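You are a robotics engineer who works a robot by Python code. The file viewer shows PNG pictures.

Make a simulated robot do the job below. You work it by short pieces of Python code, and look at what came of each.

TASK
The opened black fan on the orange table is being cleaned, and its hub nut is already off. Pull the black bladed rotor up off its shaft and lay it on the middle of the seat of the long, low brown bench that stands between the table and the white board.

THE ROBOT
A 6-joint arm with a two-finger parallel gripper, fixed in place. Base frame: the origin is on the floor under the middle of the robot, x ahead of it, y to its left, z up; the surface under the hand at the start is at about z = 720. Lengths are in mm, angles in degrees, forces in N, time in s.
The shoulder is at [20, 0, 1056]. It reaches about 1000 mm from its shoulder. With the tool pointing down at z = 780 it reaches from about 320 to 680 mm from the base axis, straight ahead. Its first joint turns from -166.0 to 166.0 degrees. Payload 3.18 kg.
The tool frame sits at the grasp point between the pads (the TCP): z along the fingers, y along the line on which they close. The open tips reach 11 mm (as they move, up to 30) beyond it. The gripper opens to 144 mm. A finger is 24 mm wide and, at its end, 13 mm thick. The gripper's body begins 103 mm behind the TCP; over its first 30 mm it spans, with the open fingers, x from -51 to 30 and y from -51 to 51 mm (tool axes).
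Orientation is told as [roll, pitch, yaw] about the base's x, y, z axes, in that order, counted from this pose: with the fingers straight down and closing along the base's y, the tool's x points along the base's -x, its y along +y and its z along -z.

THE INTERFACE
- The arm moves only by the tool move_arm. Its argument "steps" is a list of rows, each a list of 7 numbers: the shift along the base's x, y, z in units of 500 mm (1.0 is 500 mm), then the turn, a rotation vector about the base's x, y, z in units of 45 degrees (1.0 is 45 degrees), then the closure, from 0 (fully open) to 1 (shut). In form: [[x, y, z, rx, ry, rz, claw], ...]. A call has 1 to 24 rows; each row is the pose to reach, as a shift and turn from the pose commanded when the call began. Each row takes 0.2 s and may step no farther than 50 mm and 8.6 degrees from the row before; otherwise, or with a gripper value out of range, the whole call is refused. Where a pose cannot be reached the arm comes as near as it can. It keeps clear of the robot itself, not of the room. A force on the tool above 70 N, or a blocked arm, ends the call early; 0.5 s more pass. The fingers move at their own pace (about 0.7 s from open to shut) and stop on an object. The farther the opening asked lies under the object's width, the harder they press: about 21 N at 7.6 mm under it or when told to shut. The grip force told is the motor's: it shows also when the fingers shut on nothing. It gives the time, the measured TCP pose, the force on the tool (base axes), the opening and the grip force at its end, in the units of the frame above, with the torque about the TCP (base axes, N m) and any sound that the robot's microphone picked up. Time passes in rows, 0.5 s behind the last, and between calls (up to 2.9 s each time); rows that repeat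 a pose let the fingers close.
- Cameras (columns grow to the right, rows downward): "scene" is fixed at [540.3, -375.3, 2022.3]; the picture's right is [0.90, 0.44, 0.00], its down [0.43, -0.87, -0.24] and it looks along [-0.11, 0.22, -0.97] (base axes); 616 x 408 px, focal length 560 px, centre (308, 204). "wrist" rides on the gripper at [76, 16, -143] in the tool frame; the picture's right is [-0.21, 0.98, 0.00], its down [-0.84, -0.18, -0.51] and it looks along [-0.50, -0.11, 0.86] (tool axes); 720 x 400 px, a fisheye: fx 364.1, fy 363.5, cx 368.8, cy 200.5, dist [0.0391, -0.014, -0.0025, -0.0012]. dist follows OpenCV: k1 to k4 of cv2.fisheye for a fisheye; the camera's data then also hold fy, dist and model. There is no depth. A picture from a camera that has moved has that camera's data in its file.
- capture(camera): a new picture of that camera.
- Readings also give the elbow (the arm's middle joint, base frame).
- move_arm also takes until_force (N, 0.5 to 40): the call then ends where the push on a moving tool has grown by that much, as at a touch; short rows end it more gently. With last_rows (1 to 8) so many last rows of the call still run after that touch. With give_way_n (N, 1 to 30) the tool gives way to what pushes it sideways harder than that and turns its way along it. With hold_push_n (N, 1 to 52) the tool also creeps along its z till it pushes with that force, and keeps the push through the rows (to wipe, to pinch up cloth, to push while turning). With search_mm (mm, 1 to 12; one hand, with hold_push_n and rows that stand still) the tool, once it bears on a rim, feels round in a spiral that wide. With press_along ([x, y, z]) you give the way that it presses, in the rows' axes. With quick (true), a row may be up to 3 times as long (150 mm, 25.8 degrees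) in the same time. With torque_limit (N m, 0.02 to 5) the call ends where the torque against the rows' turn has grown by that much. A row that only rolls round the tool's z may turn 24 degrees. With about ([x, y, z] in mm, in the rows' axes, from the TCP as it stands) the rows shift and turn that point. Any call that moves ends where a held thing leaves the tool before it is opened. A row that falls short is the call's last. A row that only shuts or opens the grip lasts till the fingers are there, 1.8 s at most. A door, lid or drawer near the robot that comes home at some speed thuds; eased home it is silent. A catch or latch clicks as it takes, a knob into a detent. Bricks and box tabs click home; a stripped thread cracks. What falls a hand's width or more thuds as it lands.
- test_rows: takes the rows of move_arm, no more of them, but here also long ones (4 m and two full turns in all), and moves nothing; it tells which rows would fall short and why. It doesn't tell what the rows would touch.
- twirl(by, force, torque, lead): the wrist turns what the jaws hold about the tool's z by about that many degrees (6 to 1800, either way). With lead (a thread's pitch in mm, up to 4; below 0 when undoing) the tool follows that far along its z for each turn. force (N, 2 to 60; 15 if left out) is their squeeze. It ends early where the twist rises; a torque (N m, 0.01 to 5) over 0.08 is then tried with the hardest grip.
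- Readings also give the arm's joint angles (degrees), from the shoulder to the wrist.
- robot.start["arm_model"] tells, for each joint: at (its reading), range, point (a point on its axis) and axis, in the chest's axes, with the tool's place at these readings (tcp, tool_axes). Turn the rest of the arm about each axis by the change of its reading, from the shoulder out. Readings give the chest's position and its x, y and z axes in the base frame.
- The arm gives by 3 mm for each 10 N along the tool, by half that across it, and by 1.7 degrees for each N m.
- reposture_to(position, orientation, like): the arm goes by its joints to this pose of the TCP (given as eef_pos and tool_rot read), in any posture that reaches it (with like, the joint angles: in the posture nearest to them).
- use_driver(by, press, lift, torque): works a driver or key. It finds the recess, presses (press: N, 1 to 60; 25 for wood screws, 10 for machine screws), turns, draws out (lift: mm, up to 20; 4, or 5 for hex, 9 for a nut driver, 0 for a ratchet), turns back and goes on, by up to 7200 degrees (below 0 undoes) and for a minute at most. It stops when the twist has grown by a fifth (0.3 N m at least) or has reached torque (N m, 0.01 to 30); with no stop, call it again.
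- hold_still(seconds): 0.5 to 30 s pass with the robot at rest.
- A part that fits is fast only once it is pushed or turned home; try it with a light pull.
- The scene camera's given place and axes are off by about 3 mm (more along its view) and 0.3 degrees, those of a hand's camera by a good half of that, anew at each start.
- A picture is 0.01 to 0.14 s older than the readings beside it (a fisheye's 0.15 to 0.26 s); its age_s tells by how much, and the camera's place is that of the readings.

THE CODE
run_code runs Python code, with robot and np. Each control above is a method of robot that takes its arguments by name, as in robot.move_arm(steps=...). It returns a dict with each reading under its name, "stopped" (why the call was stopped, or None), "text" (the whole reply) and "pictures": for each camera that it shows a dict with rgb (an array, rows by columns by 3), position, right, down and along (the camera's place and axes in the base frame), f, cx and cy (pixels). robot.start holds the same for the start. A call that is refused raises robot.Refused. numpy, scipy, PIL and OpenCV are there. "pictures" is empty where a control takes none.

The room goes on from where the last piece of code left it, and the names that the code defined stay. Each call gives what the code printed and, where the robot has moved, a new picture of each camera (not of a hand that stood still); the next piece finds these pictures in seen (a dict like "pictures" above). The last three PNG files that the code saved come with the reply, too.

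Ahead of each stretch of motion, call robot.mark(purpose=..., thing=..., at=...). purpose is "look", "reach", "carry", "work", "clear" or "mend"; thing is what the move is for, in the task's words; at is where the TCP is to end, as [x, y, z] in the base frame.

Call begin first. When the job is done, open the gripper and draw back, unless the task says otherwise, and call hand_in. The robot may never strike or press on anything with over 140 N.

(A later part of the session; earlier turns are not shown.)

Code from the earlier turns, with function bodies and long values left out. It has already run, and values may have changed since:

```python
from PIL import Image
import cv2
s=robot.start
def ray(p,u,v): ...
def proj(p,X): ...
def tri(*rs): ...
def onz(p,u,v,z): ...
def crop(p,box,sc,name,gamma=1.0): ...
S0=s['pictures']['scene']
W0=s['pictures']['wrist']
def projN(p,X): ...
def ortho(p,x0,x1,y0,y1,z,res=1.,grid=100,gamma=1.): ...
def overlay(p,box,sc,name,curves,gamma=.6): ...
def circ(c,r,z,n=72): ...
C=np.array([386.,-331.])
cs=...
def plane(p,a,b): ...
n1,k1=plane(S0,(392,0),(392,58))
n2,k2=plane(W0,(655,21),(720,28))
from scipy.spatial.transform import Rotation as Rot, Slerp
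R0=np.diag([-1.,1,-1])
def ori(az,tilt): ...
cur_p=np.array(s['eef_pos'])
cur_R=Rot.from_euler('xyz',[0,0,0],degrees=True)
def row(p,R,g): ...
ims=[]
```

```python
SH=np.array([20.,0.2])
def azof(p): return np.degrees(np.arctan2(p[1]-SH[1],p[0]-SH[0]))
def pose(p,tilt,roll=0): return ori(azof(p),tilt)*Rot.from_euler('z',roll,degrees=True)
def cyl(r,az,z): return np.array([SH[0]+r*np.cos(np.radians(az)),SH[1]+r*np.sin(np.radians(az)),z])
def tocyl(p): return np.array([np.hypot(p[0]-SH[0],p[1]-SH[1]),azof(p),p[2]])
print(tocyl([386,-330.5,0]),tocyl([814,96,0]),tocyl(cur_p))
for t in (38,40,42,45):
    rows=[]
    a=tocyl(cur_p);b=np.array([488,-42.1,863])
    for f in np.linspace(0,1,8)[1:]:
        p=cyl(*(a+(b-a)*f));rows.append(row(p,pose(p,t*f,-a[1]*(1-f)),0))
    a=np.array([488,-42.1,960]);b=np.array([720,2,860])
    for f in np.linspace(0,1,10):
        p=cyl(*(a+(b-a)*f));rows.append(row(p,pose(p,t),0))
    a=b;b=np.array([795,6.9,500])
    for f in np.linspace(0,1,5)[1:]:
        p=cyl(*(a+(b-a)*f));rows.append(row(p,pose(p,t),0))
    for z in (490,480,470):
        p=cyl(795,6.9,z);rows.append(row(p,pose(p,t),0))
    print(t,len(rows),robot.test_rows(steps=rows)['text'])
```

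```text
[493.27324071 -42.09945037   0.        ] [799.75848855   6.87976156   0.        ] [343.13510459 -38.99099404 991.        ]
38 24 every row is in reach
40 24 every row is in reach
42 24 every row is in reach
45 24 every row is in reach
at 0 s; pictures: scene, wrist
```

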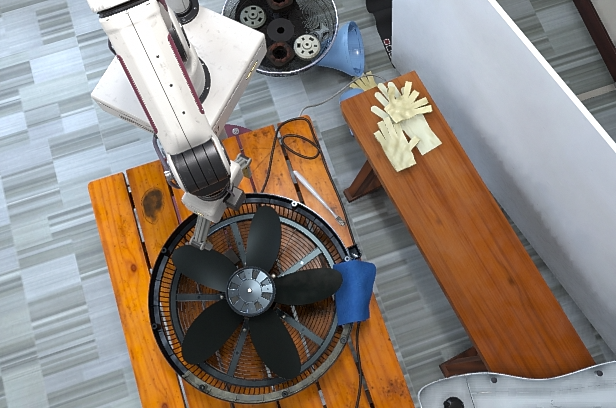

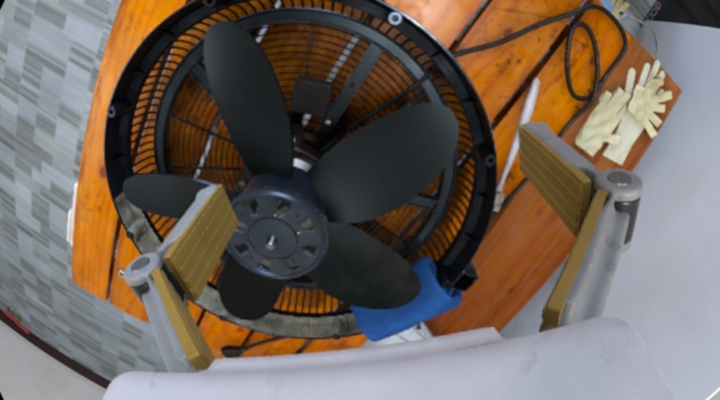

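```python
T=40
L1=np.hypot(62.1,390.4);L2=np.hypot(281.0,189.1)
for r_,z_ in [(488,863),(478,905),(488,950),(795,498),(795,485)]:
    wr=r_-266*np.sin(np.radians(T));wz=z_+266*np.cos(np.radians(T))-1056.3;print(r_,z_,np.hypot(wr,wz),L1+L2)
def ease(n): 
    t=np.linspace(0,1,n+1)[1:];return t*t*(3-2*t)
def go(poses,**kw):
    global cur_p,cur_R
    rows=[[float(x) for x in row(*q)] for q in poses]
    r=robot.move_arm(steps=rows,**kw)
    if r['stopped'] is None: cur_p=np.array(poses[-1][0],float);cur_R=poses[-1][1]
    else: cur_p=np.array(r['eef_pos']);print('STOPPED')
    print(r['text']);return r
G_OPEN=1-130/144
a=tocyl(cur_p);b=np.array([480,-42.1,900])
P=[]
for f in ease(13):
    c=a+(b-a)*f;c[2]=a[2]+(b[2]-a[2])*f**1.5;p=cyl(*c);P.append((p,pose(p,T*f,-a[1]*(1-f)),G_OPEN*f))
t=robot.test_rows(steps=[row(*q) for q in P])['text'];print(t)
if 'every row' in t:
    robot.mark(purpose='reach',thing='black bladed rotor',at=[float(x) for x in P[-1][0]])
    r=go(P);print(cur_p,cur_R.as_euler('xyz',degrees=True))
```

```text
488 863 317.1912703540459 734.0113258203999
478 905 311.46946737906154 734.0113258203999
488 950 331.6635388373769 734.0113258203999
795 498 717.6992047226512 734.0113258203999
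795 485 724.2092136191827 734.0113258203999
every row is in reach
clock: 3.0
eef_pos: [375.9, -321.4, 901.9]
tool_rot: [0.4, -39.9, -42.3]
force: [-0.2, 1.0, 0.1]
torque: [0.0, 0.03, -0.02]
gripper_width: 131.7
grasp_force: 0.1
joint angles: [42.2, 19.6, 0.0, 142.2, -0.9, -21.7, 0.9]
elbow: [143.8, -111.8, 1413.9]
joints allow a turn about the tool's z of: [170.0, -170.0]
chest position: [-0.0, 0.2, 1056.9]
chest axes: [[1.0, 0.0, 0.0], [0.0, 1.0, 0.0], [0.0, 0.0, 1.0]]
[ 376.14840367 -321.6047771   900.        ] [  0.  -40.  -42.1]
at 3 s; pictures: scene, wrist
```

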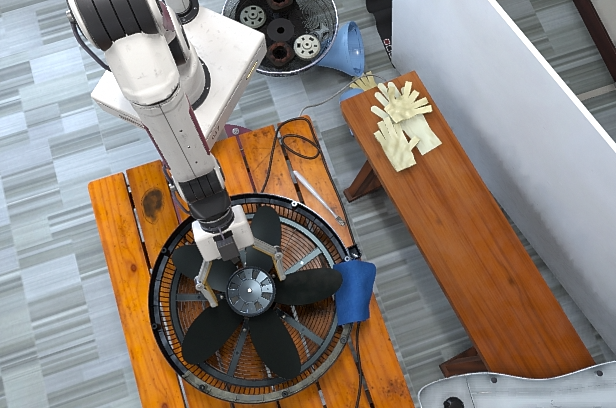

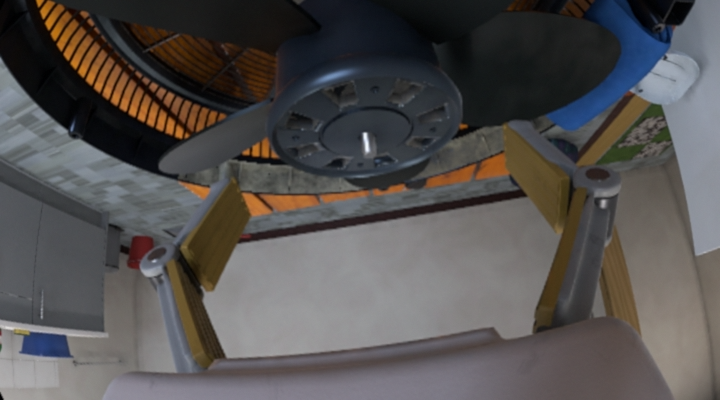

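```python
W1=seen['wrist'];S1=seen['scene']
print({k:v for k,v in W1.items() if k!='rgb'})
print(tri(ray(S0,160+538/6,190+602/6),ray(W0,180+450/5,120+632/5),ray(W1,370,154.5)))
C=np.array([386.5,-330.5])
cs=[(circ(C,24,862),(255,0,0)),(circ(C,52,858),(0,255,0)),(circ(C,52,838),(255,255,0)),(circ(C,52,818),(0,255,255))]
overlay(W1,(220,0,520,220),5,'a.png',cs,.5)
crop(W1,(140,0,640,300),3,'b.png',.5)
def totool(X,r):
    R=Rot.from_euler('xyz',r['tool_rot'],degrees=True).as_matrix()@R0
    return R.T@(np.array(X)-np.array(r['eef_pos']))
for nm,px,yy in [('R',(503,123),65.8),('R',(505,166),65.8),('L',(235,178),-65.8),('L',(251,215),-65.8)]:
    o,d=ray(W0,*px);X=o+d*((-215.7+yy)-o[1])/d[1];print(nm,(R0@(X-np.array(s['eef_pos']))).round(1))
```

```text
{'position': array([ 275.6, -209. ,  962.3]), 'right': array([0.7725, 0.6197, 0.1386]), 'down': array([ 0.1145, -0.3505,  0.9295]), 'along': array([ 0.6247, -0.7022, -0.3418]), 'f': 364.1, 'cx': 368.8, 'cy': 200.5, 'fy': 363.5, 'dist': array([ 0.0391, -0.014 , -0.0025, -0.0012]), 'model': 'fisheye', 'age_s': 0.217}
(array([ 387. , -330.1,  877. ]), [1.1, 1.2, 1.6])
R [15.4 65.8 12.7]
R [-7.1 65.8 13. ]
L [ 14.  -65.8  14. ]
L [ -8.5 -65.8  14.2]
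at 3 s; pictures: a.png, b.png
```

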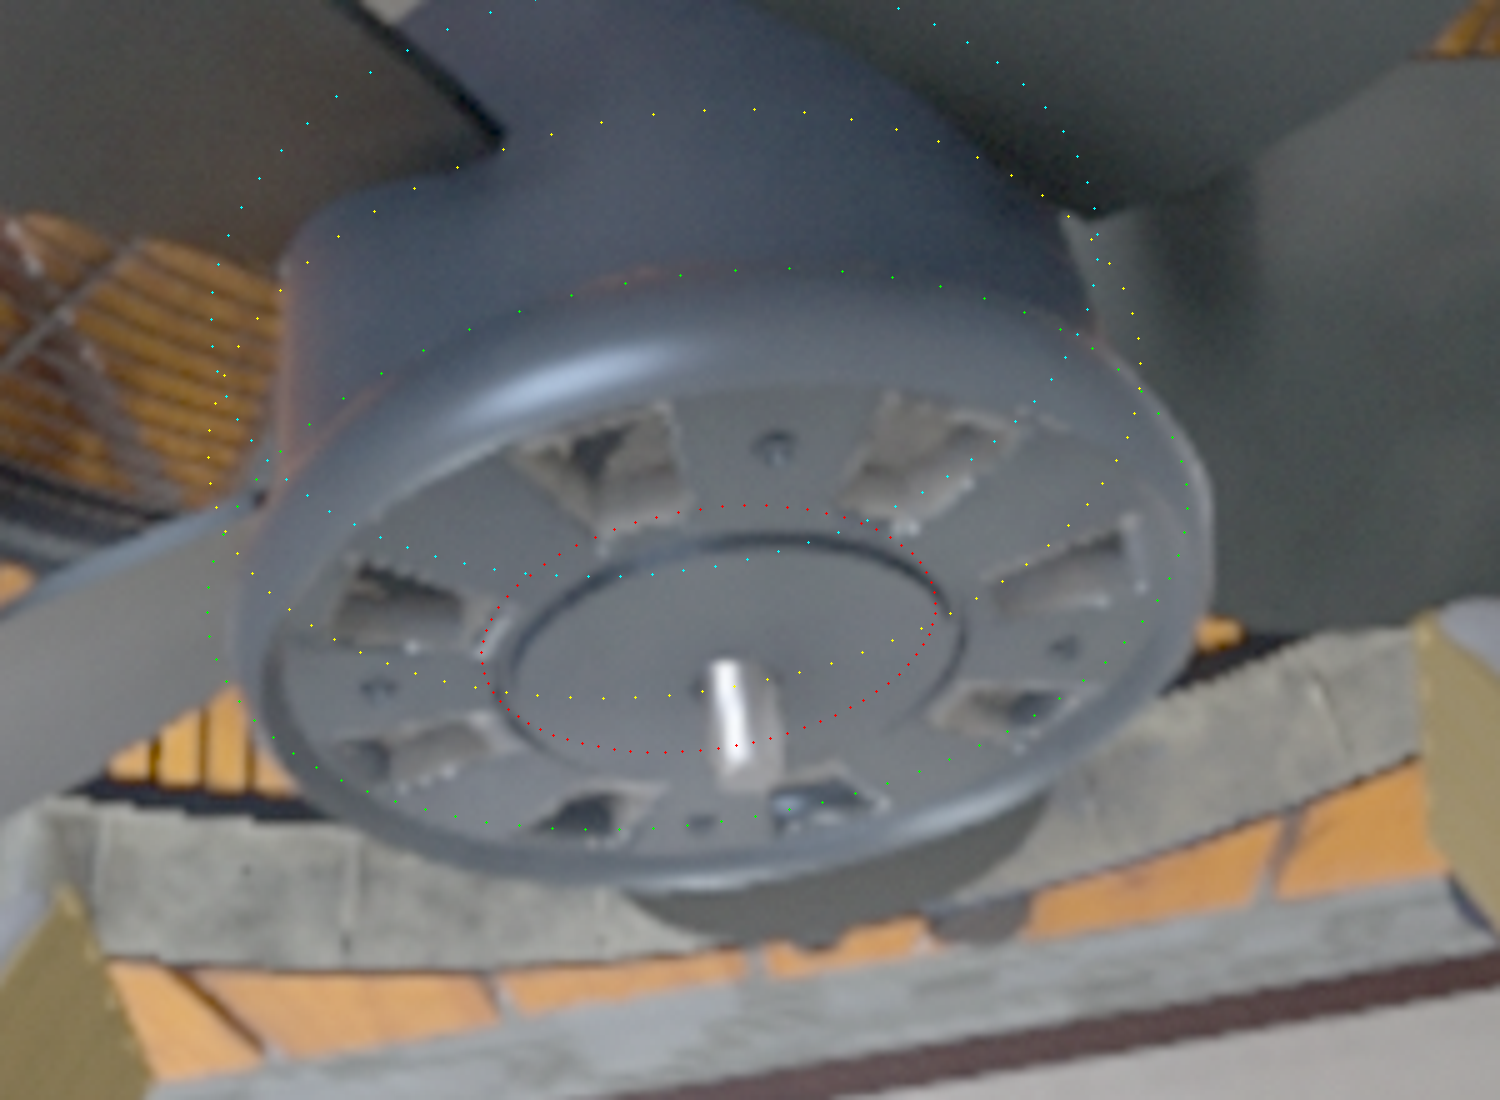

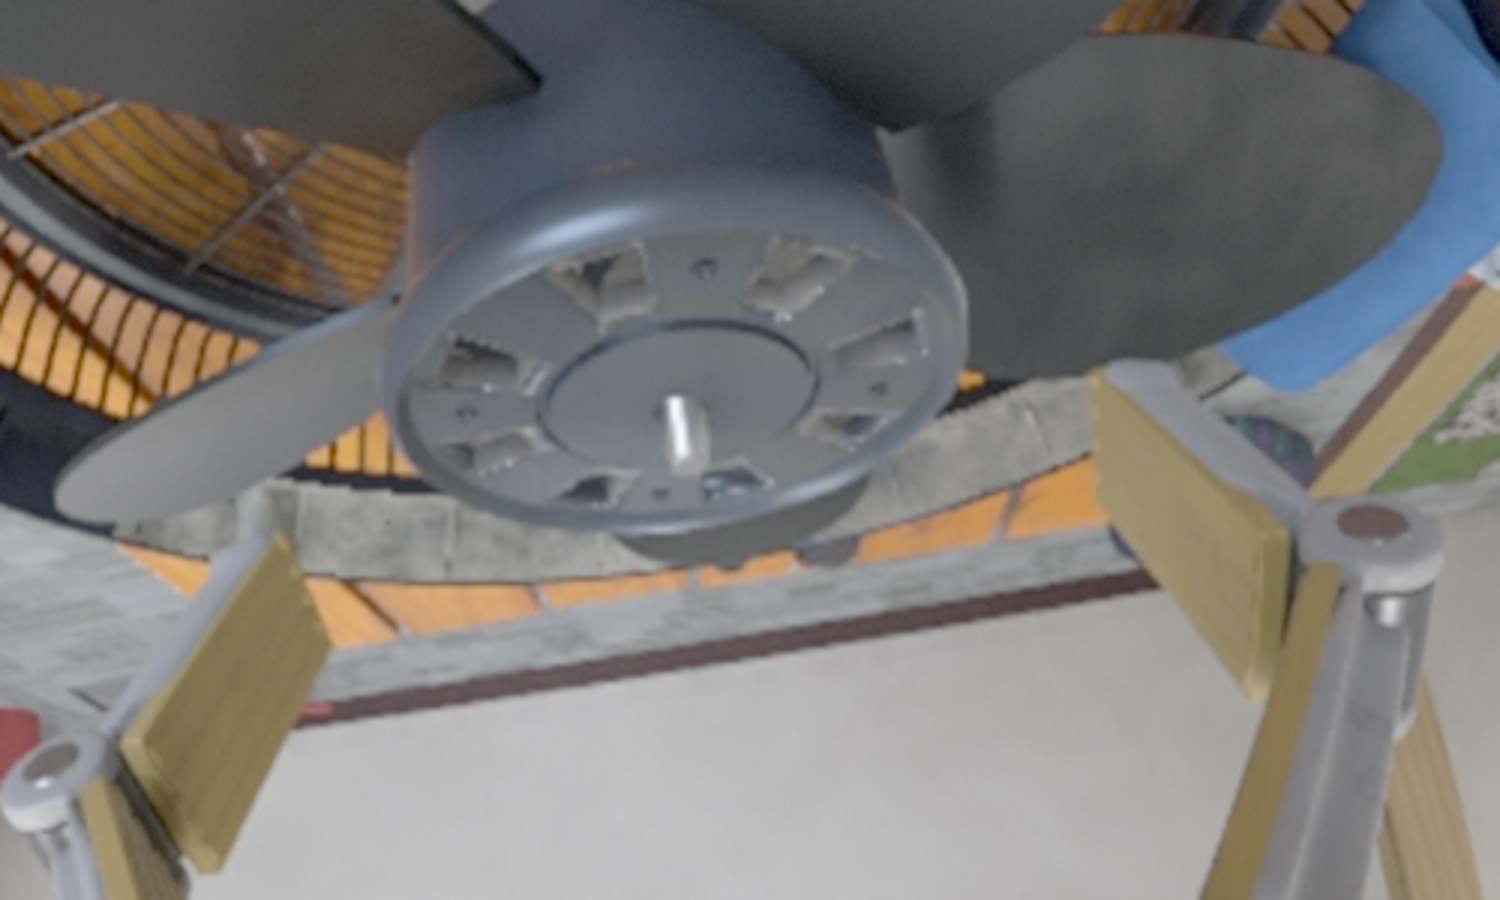

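```python
from scipy.optimize import least_squares
print(tri(ray(W0,180+450/5,120+632/5),ray(W1,220+752/5,776/5)))
ring1=[(220+x/5,y/5) for x,y in [(503,690),(530,625),(600,578),(700,545),(800,540),(900,562),(955,605),(960,650),(915,715),(530,738)]]
ring0=[(200+x/7,140+y/7) for x,y in [(338,660),(365,590),(430,553),(500,545),(590,572),(660,640),(688,720),(660,785),(560,826),(440,800),(365,740)]]
lip1=[(220+x/5,y/5) for x,y in [(237,640),(1215,530)]]
def res(x):
    o=[]
    for p,pts in((W1,ring1),(W0,ring0)):
        for q in pts:
            oo,d=ray(p,*q);X=oo+d*(x[2]-oo[2])/d[2];o.append(np.hypot(X[0]-x[0],X[1]-x[1])-x[3])
    return o
f=least_squares(res,[386,-330,863,24]);print(f.x,np.abs(f.fun).max(),tocyl(f.x[:3]))
for q in lip1:
    oo,d=ray(W1,*q);dh=d[:2]/np.linalg.norm(d[:2]);v=f.x[:2]-oo[:2];t=v@dh/np.linalg.norm(d[:2]);print(dh[0]*v[1]-dh[1]*v[0],oo+d*t)
```

```text
(array([ 384.9, -327.4,  879.8]), [1.2, 1.2])
[ 384.6430539  -327.0360784   868.37397863   23.5332253 ] 1.333747056934957 [489.94694382 -41.90527283 868.37397863]
48.77598062188442 [ 340.45943329 -347.69773262  863.860864  ]
-50.99001009364654 [ 409.18243205 -282.33932181  869.65030738]
at 3 s; pictures: none, as the robot has not moved
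```

```python
a=tocyl(cur_p);b=np.array([489.5,-41.9,868.5])
P=[]
for f in ease(6):
    p=cyl(*(a+(b-a)*f));P.append((p,pose(p,T),G_OPEN))
robot.mark(purpose='reach',thing='black bladed rotor',at=[float(x) for x in P[-1][0]])
G_HOLD=1-80/144
P.append((P[-1][0],P[-1][1],G_HOLD))
r=go(P)
```

```text
clock: 5.2
eef_pos: [383.9, -327.6, 868.8]
tool_rot: [0.3, -40.0, -42.2]
force: [-0.9, 0.0, 0.3]
torque: [-0.08, 0.0, 0.02]
gripper_width: 97.4
grasp_force: 20.6
joint angles: [42.0, 26.2, 0.0, 141.2, -0.4, -27.3, 0.5]
elbow: [172.7, -139.5, 1391.6]
joints allow a turn about the tool's z of: [170.0, -170.0]
chest position: [-0.0, 0.2, 1056.9]
chest axes: [[1.0, 0.0, 0.0], [0.0, 1.0, 0.0], [0.0, 0.0, 1.0]]
at 5 s; pictures: scene, wrist
```

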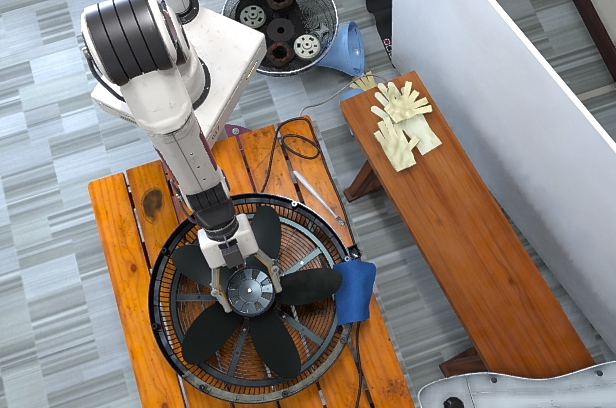

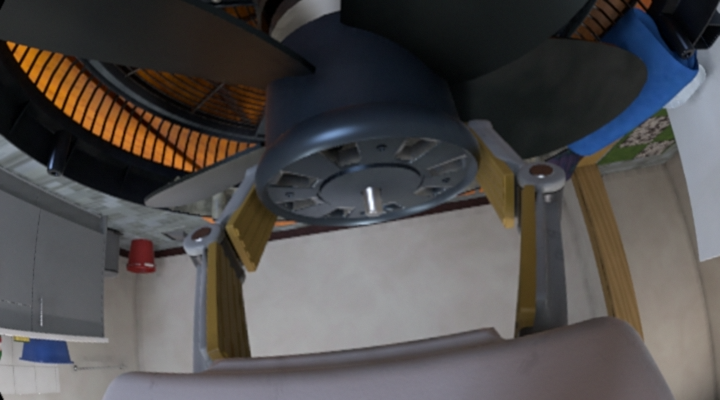

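```python
W2=seen['wrist'];r_grip=r
p0=cur_p.copy();Rg=cur_R
P=[(p0+[0,0,92*f],Rg,G_HOLD) for f in ease(16)]
robot.mark(purpose='work',thing='black bladed rotor',at=[float(x) for x in P[-1][0]])
r=go(P,until_force=30)
```

```text
clock: 10.0
eef_pos: [385.2, -326.7, 961.8]
tool_rot: [0.2, -39.9, -42.2]
force: [0.1, -0.2, -2.1]
torque: [0.0, 0.01, 0.02]
gripper_width: 97.4
grasp_force: 21.1
joint angles: [41.9, 11.2, 0.0, 138.0, -0.6, -9.1, 0.9]
elbow: [105.4, -76.6, 1435.8]
joints allow a turn about the tool's z of: [170.0, -170.0]
chest position: [-0.0, 0.2, 1056.9]
chest axes: [[1.0, 0.0, 0.0], [0.0, 1.0, 0.0], [0.0, 0.0, 1.0]]
heard: pop
at 10 s; pictures: scene, wrist
```

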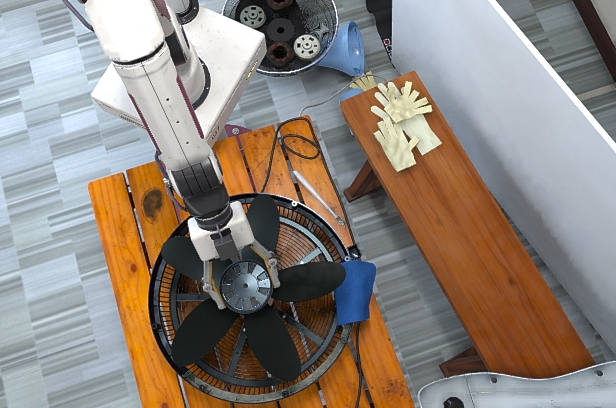

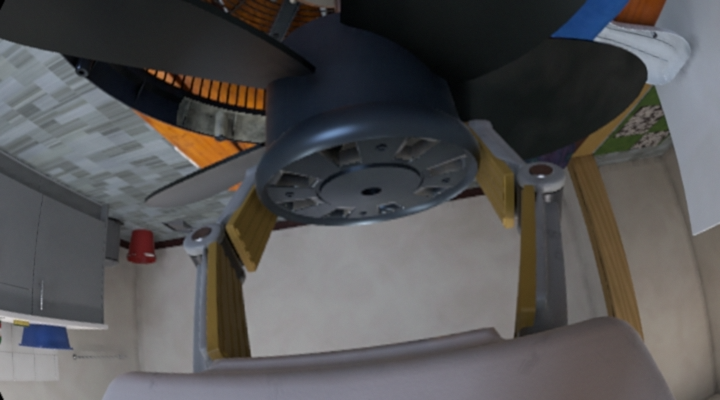

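```python
W3=seen['wrist'];S3=seen['scene']
nt,kt=plane(S0,(320+630/3,50),(320+888/3,50+310/3))
for p,q in((W3,(693,235)),(W1,(695,254))):
    o,d=ray(p,*q);X=o+d*(kt-nt@o)/(nt@d);print('board top corner',X.round(0))
b1=onz(S0,320+540/3,50+468/3,0);b2=onz(S0,320+880/3,50+920/3,0);print('bottom',b1,b2)
for z in (900,1000,1100,1200): print(z,onz(S0,320+630/3,50,z),onz(S0,320+888/3,50+310/3,z))
print('table edge',onz(S0,310,116,715),onz(S0,415,408,715))
crop(W3,(520,0,720,260),4,'a.png')
crop(S3,(360,0,616,370),3,'b.png')
```

```text
board top corner [1683. -220.  968.]
board top corner [1682. -225.  974.]
bottom [958.4 390.    0. ] [1511.   60.    0.]
900 [700.9 411.7 900. ] [950.  264.9 900. ]
1000 [ 686.6  341.6 1000. ] [ 913.5  207.8 1000. ]
1100 [ 672.3  271.4 1100. ] [ 877.   150.8 1100. ]
1200 [ 658.   201.3 1200. ] [ 840.4   93.8 1200. ]
table edge [298.6 125.6 715. ] [ 811.3 -391.6  715. ]
at 10 s; pictures: a.png, b.png
```

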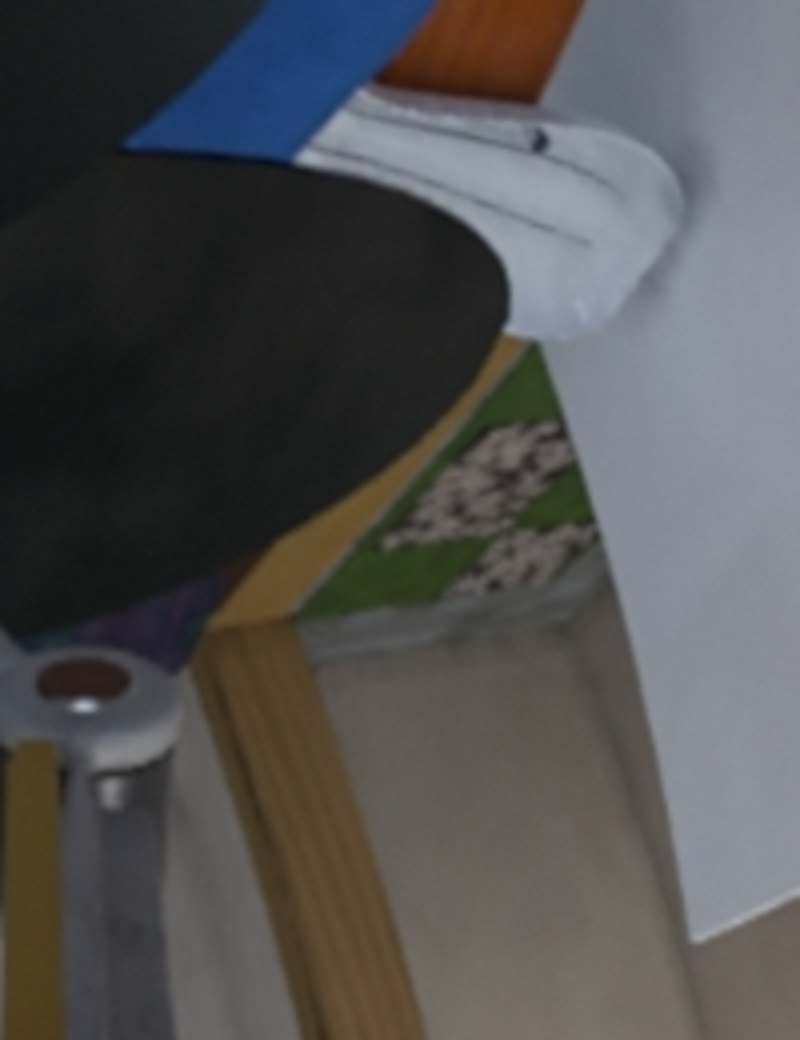

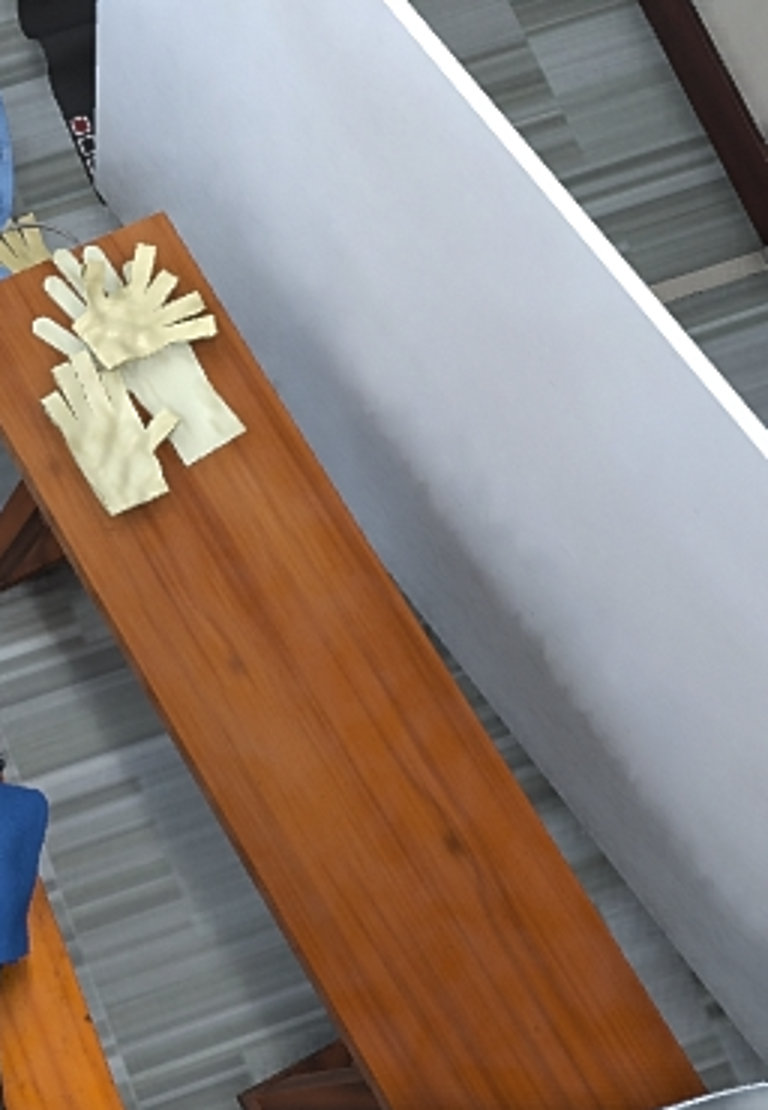

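```python
from scipy.interpolate import PchipInterpolator
K=np.array([tocyl(cur_p),[535,-22,962],[625,-6,950],[705,1.5,885],[755,5.2,740],[785,6.6,610],[796.5,6.9,545]])
X=np.array([cyl(*k) for k in K]);sarc=np.r_[0,np.cumsum(np.linalg.norm(np.diff(X,axis=0),axis=1))]
sp=PchipInterpolator(sarc/sarc[-1],K)
v=np.minimum(1,np.minimum(np.arange(1,25)/5,np.arange(24,0,-1)/6));fs=np.cumsum(v)/v.sum()
P=[];ok=True;prev=cur_p
for f in fs:
    p=cyl(*sp(f));P.append((p,pose(p,T),G_HOLD));zb=p[2]-58
    cl=[max(zb-880,np.hypot(p[0]-386,p[1]+330)-192),max(zb-820,np.hypot(p[0]-386,p[1]+330)-190-265),max(zb-730,0.708*p[0]+0.706*p[1]-300-190),824-.165*(p[2]-30)-(.51*p[0]+.86*p[1])-190]
    st=np.linalg.norm(p-prev);prev=p
    print(p.round(0),np.round(cl),round(st));ok&=min(cl)>15 and st<50
t=robot.test_rows(steps=[row(*q) for q in P])['text'];print(t,ok)
if ok and 'every row' in t:
    robot.mark(purpose='carry',thing='black bladed rotor',at=[float(x) for x in P[-1][0]])
    r=go(P)
```

```text
[ 391. -321.  961.] [ 23.  83. 173. 557.] 9
[ 405. -309.  961.] [ 23.  83. 173. 539.] 18
[ 425. -291.  961.] [ 23.  83. 173. 513.] 27
[ 451. -266.  962.] [ 24.  84. 174. 479.] 36
[ 483. -235.  962.] [ 24.  84. 174. 436.] 44
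[ 513. -204.  962.] [ 24.  84. 174. 394.] 43
[ 542. -172.  961.] [ 30.  83. 173. 352.] 43
[ 573. -139.  959.] [ 75.  81. 171. 308.] 45
[ 604. -106.  956.] [121.  78. 168. 264.] 46
[633. -74. 952.] [164.  74. 164. 223.] 44
[662. -44. 942.] [205.  64. 154. 184.] 43
[692. -14. 922.] [248.  44. 134. 146.] 47
[718.  12. 894.] [284.  21. 106. 115.] 45
[736.  30. 864.] [310.  47.  76.  95.] 40
[750.  46. 825.] [331.  68.  73.  81.] 44
[761.  59. 782.] [348.  85.  90.  71.] 47
[772.  69. 739.] [363. 100. 105.  64.] 46
[782.  78. 696.] [377. 114. 119.  58.] 44
[791.  85. 654.] [388. 125. 130.  55.] 44
[798.  90. 617.] [396. 133. 139.  53.] 37
[804.  93. 589.] [402. 139. 144.  52.] 29
[807.  94. 567.] [406. 143. 148.  52.] 22
[810.  95. 552.] [408. 145. 151.  53.] 15
[811.  96. 545.] [409. 146. 152.  53.] 7
every row is in reach True
clock: 15.2
eef_pos: [810.7, 93.7, 545.5]
tool_rot: [0.3, -40.3, 6.4]
force: [0.8, -0.4, -2.3]
torque: [-0.02, 0.0, 0.02]
gripper_width: 97.4
grasp_force: 20.8
joint angles: [-6.7, 93.7, 0.0, 49.0, -3.0, -2.9, 3.2]
elbow: [408.2, 47.1, 989.6]
joints allow a turn about the tool's z of: [190.0, -190.0]
chest position: [-0.0, 0.2, 1056.9]
chest axes: [[1.0, 0.0, 0.0], [0.0, 1.0, 0.0], [0.0, 0.0, 1.0]]
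at 15 s; pictures: scene, wrist
```

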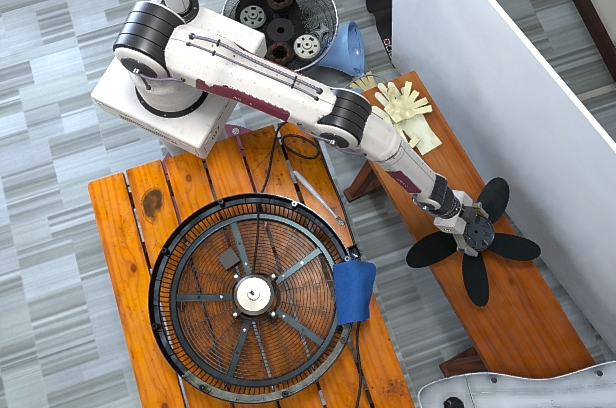

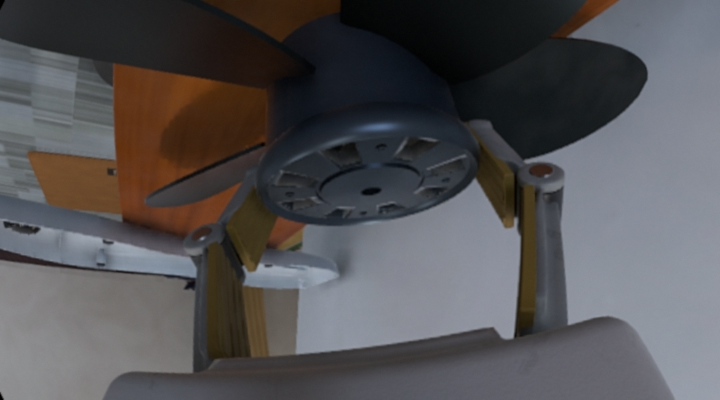

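```python
W4=seen['wrist'];S4=seen['scene']
U=np.array([.804,-.594,0]);V=np.array([.594,.804,0])
nl,kl=plane(S0,(320+60/3,50+157/3),(320+512/3,50+960/3));nr,kr=plane(S0,(320+284/3,50+61/3),(320+826/3,50+940/3))
for q,(n_,k_) in [((113.5,80),(nl,kl)),((116,150),(nl,kl)),((122,215),(nl,kl)),((570,33),(nr,kr)),((610,7),(nr,kr)),((290,238),(nr,kr))]:
    o,d=ray(W4,*q);X=o+d*(k_-n_@o)/(n_@d);print(q,X.round(0),round(X@U),round(X@V))
crop(S4,(380,150,580,330),5,'a.png',.7)
crop(W4,(0,40,380,320),3,'b.png',.6)
Image.fromarray(ortho(W4,500,1500,-500,500,443,1,100,.6)).save('c.png')
```

```text
(113.5, 80) [809. -62. 440.] 687 431
(116, 150) [ 894. -124.  436.] 793 431
(122, 215) [1049. -239.  431.] 986 431
(570, 33) [825. 247. 444.] 516 689
(610, 7) [796. 268. 446.] 481 688
(290, 238) [1206.  -37.  449.] 991 687
at 15 s; pictures: a.png, b.png, c.png
```

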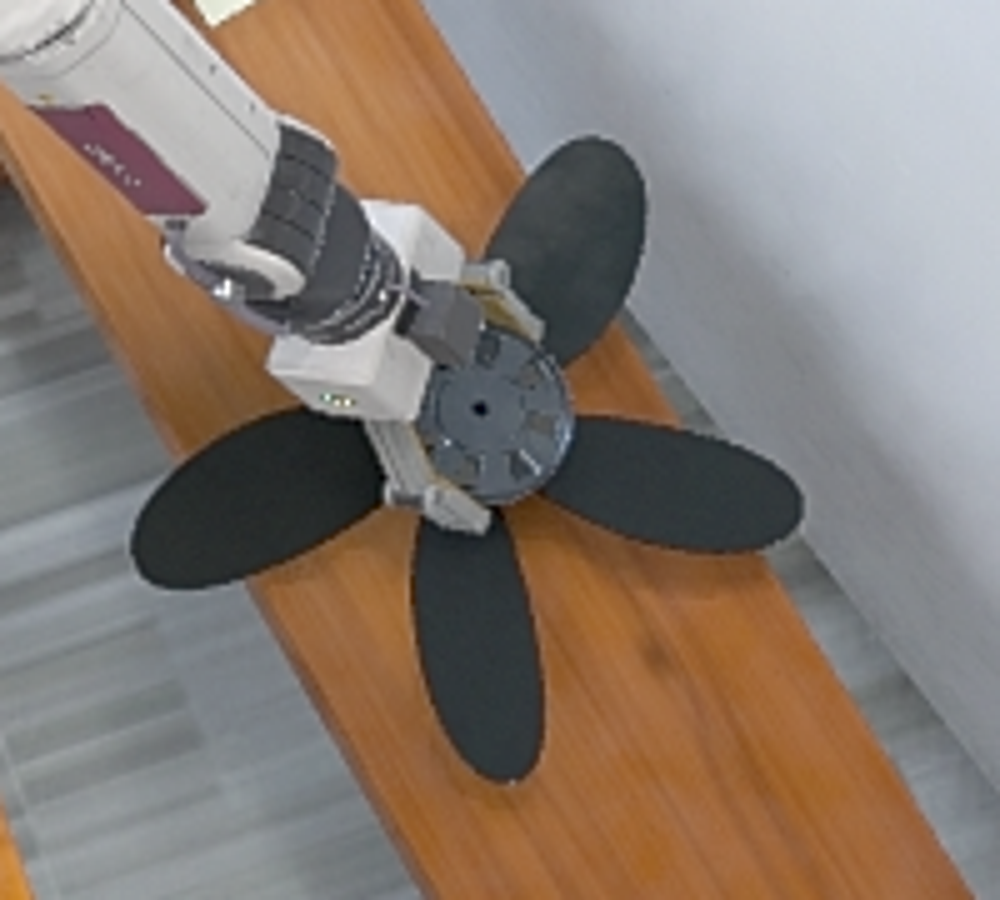

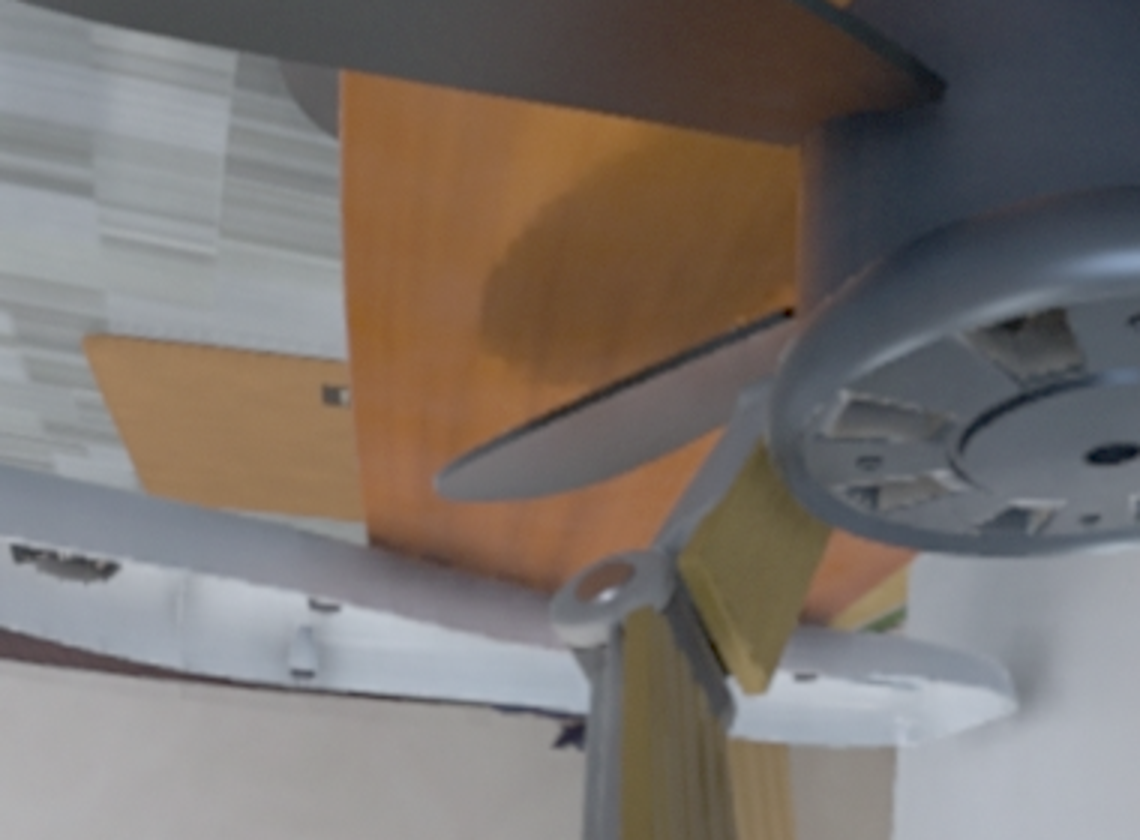

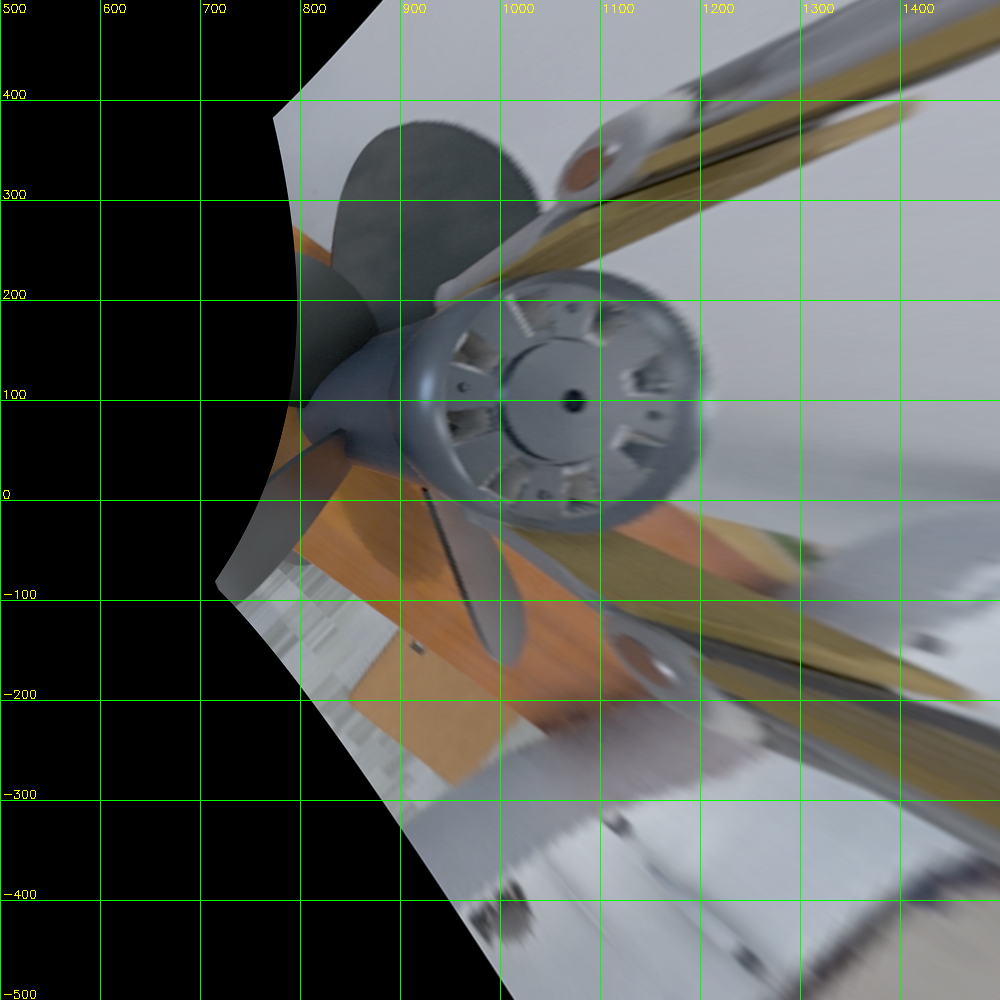

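```python
p0=cur_p.copy();Rg=cur_R
zs=[541,535,529,523,517,512,508]+list(np.arange(506,480,-2.))
P=[(np.array([p0[0],p0[1],z]),Rg,G_HOLD) for z in zs]
robot.mark(purpose='carry',thing='black bladed rotor',at=[float(p0[0]),float(p0[1]),499.])
r=go(P,until_force=3)
```

```text
STOPPED
clock: 17.4
eef_pos: [810.9, 96.1, 515.8]
tool_rot: [0.3, -40.3, 6.5]
force: [-1.1, 0.7, 0.5]
torque: [-0.06, -0.12, 0.03]
gripper_width: 97.4
grasp_force: 20.6
joint angles: [-6.9, 99.4, 0.0, 41.2, -0.4, -0.8, 0.8]
elbow: [399.4, 46.2, 954.1]
joints allow a turn about the tool's z of: [330.0, -330.0]
chest position: [-0.0, 0.2, 1056.9]
chest axes: [[1.0, 0.0, 0.0], [0.0, 1.0, 0.0], [0.0, 0.0, 1.0]]
stopped in row 8: the force on the tool changed by as much as was asked; the commanded pose now lies on the row's line, as far along as the tool got
at 17 s; pictures: scene, wrist
```

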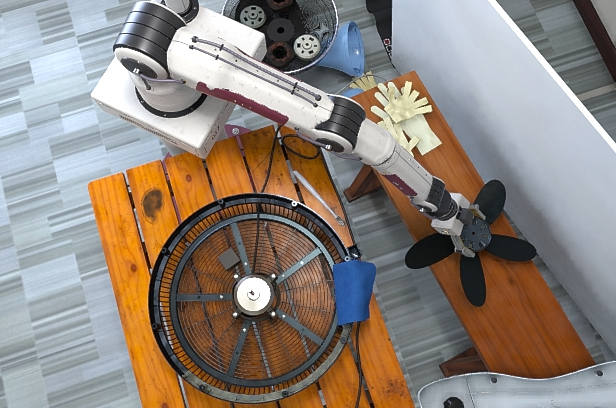

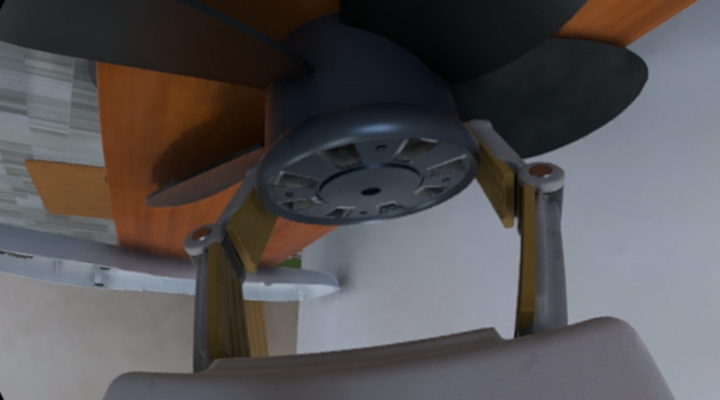

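```python
W5=seen['wrist']
# low edge of the blade that pointed to -x at the start
n_,k_=plane(S0,(160+230/6,190+550/6),(160+330/6,190+597/6))
for q in [(225,110),(232,130),(240,150)]:
    o,d=ray(W0,*q);X=o+d*(k_-n_@o)/(n_@d);print(X.round(0),'-> now z',round(X[2]-868.8+515.8))
for q,(n_,k_) in [((97,80),(nl,kl)),((103,160),(nl,kl)),((630,45),(nr,kr)),((690,5),(nr,kr))]:
    o,d=ray(W5,*q);X=o+d*(k_-n_@o)/(n_@d);print(q,X.round(0))
crop(W5,(60,0,720,300),2,'a.png',.5)
```

```text
[ 272. -361.  793.] -> now z 440
[ 294. -360.  794.] -> now z 441
[ 317. -360.  795.] -> now z 442
(97, 80) [777. -39. 442.]
(103, 160) [856. -98. 441.]
(630, 45) [796. 265. 452.]
(690, 5) [758. 294. 450.]
at 17 s; pictures: a.png
```

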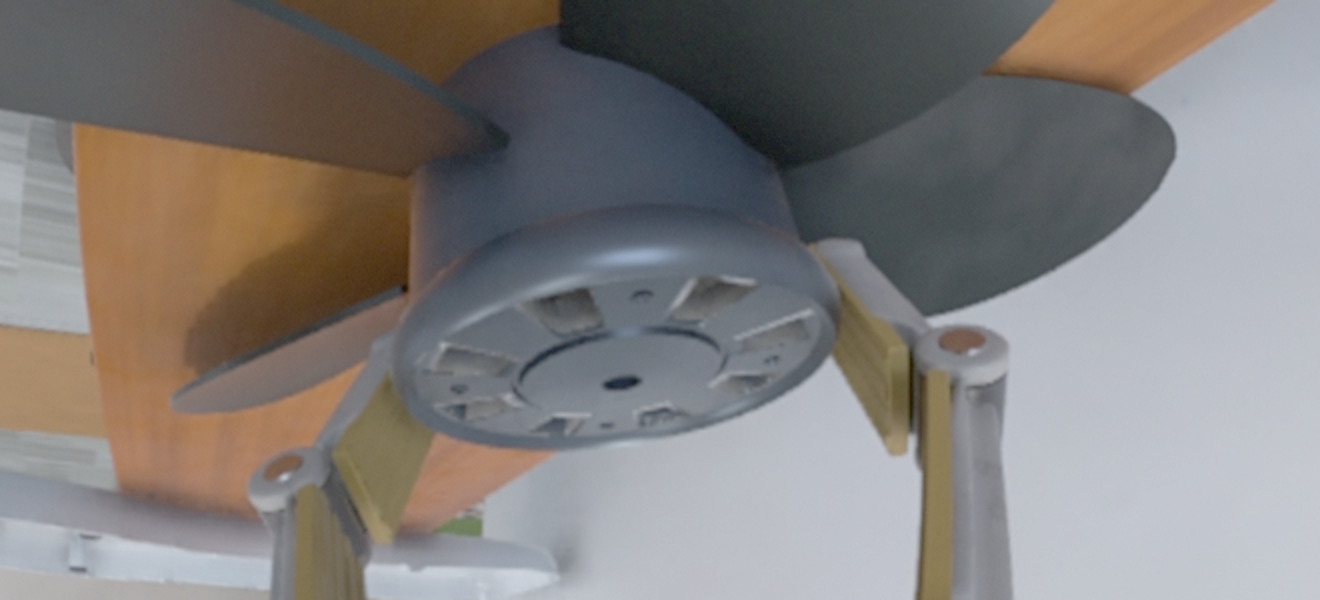

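```python
a=tocyl(cur_p);b=np.array([690,a[1],720]);Rg=cur_R
P=[(cur_p.copy(),Rg,0.)]
for f in ease(10): P.append((cyl(*(a+(b-a)*f)),Rg,0.))
t=robot.test_rows(steps=[row(*q) for q in P])['text'];print(t)
if 'every row' in t:
    robot.mark(purpose='clear',thing='black bladed rotor',at=[float(x) for x in P[-1][0]])
    r=go(P)
```

```text
every row is in reach
clock: 21.0
eef_pos: [706.0, 83.1, 720.9]
tool_rot: [0.1, -39.8, 6.8]
force: [-0.3, 1.1, 0.4]
torque: [0.04, 0.02, 0.01]
gripper_width: 143.7
grasp_force: 0.0
joint angles: [-6.9, 59.5, 0.0, 98.5, -0.1, -17.8, 0.2]
elbow: [376.8, 41.5, 1224.4]
joints allow a turn about the tool's z of: [170.0, -170.0]
chest position: [-0.0, 0.2, 1056.9]
chest axes: [[1.0, 0.0, 0.0], [0.0, 1.0, 0.0], [0.0, 0.0, 1.0]]
at 21 s; pictures: scene, wrist
```

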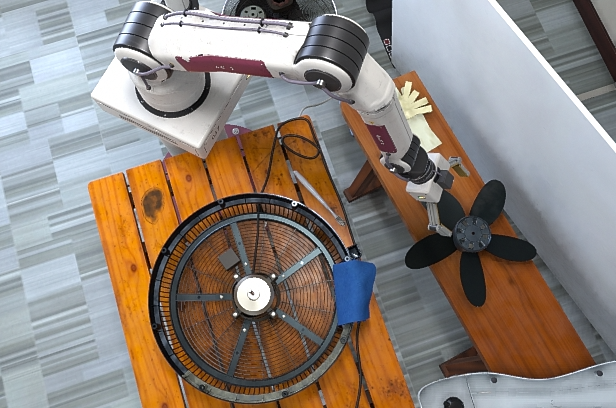

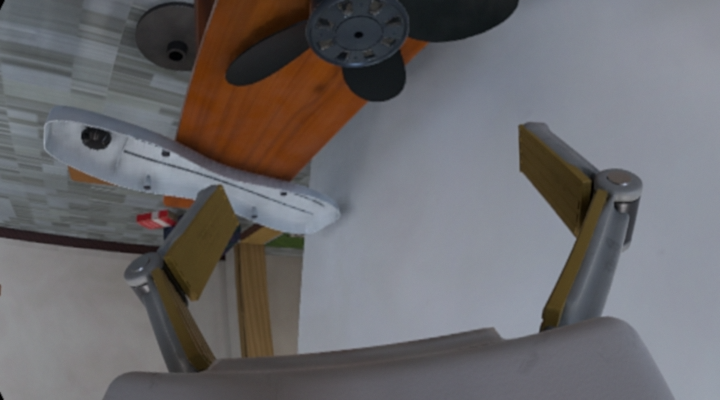

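```python
W6=seen['wrist'];S6=seen['scene']
H,e=tri(ray(S6,471.5,232.7),ray(W6,358.5,34.5));print(H,e,H@U,H@V)
for q in [(177,138),(165,198),(164,206),(188,210)]:
    X=onz(W6,*q,444);print(q,X,round(X@U),round(X@V))
crop(W6,(110,120,350,280),6,'a.png',.7)
Image.fromarray(ortho(W6,600,1800,-700,400,444,1.1,100,.7)).save('b.png')
d=np.abs(S6['rgb'].astype(int)-S0['rgb']).clip(0,85)*3
Image.fromarray(d.astype(np.uint8)).resize((1232,816)).save('c.png')
```

```text
[811.1  93.9 513.2] [3.1, 3.1] 596.3478 557.289
(177, 138) [1032.6 -223.5  444. ] 963 434
(165, 198) [1259.3 -387.3  444. ] 1243 437
(164, 206) [1303.7 -418.2  444. ] 1297 438
(188, 210) [1353.2 -375.   444. ] 1311 502
at 21 s; pictures: a.png, b.png, c.png
```

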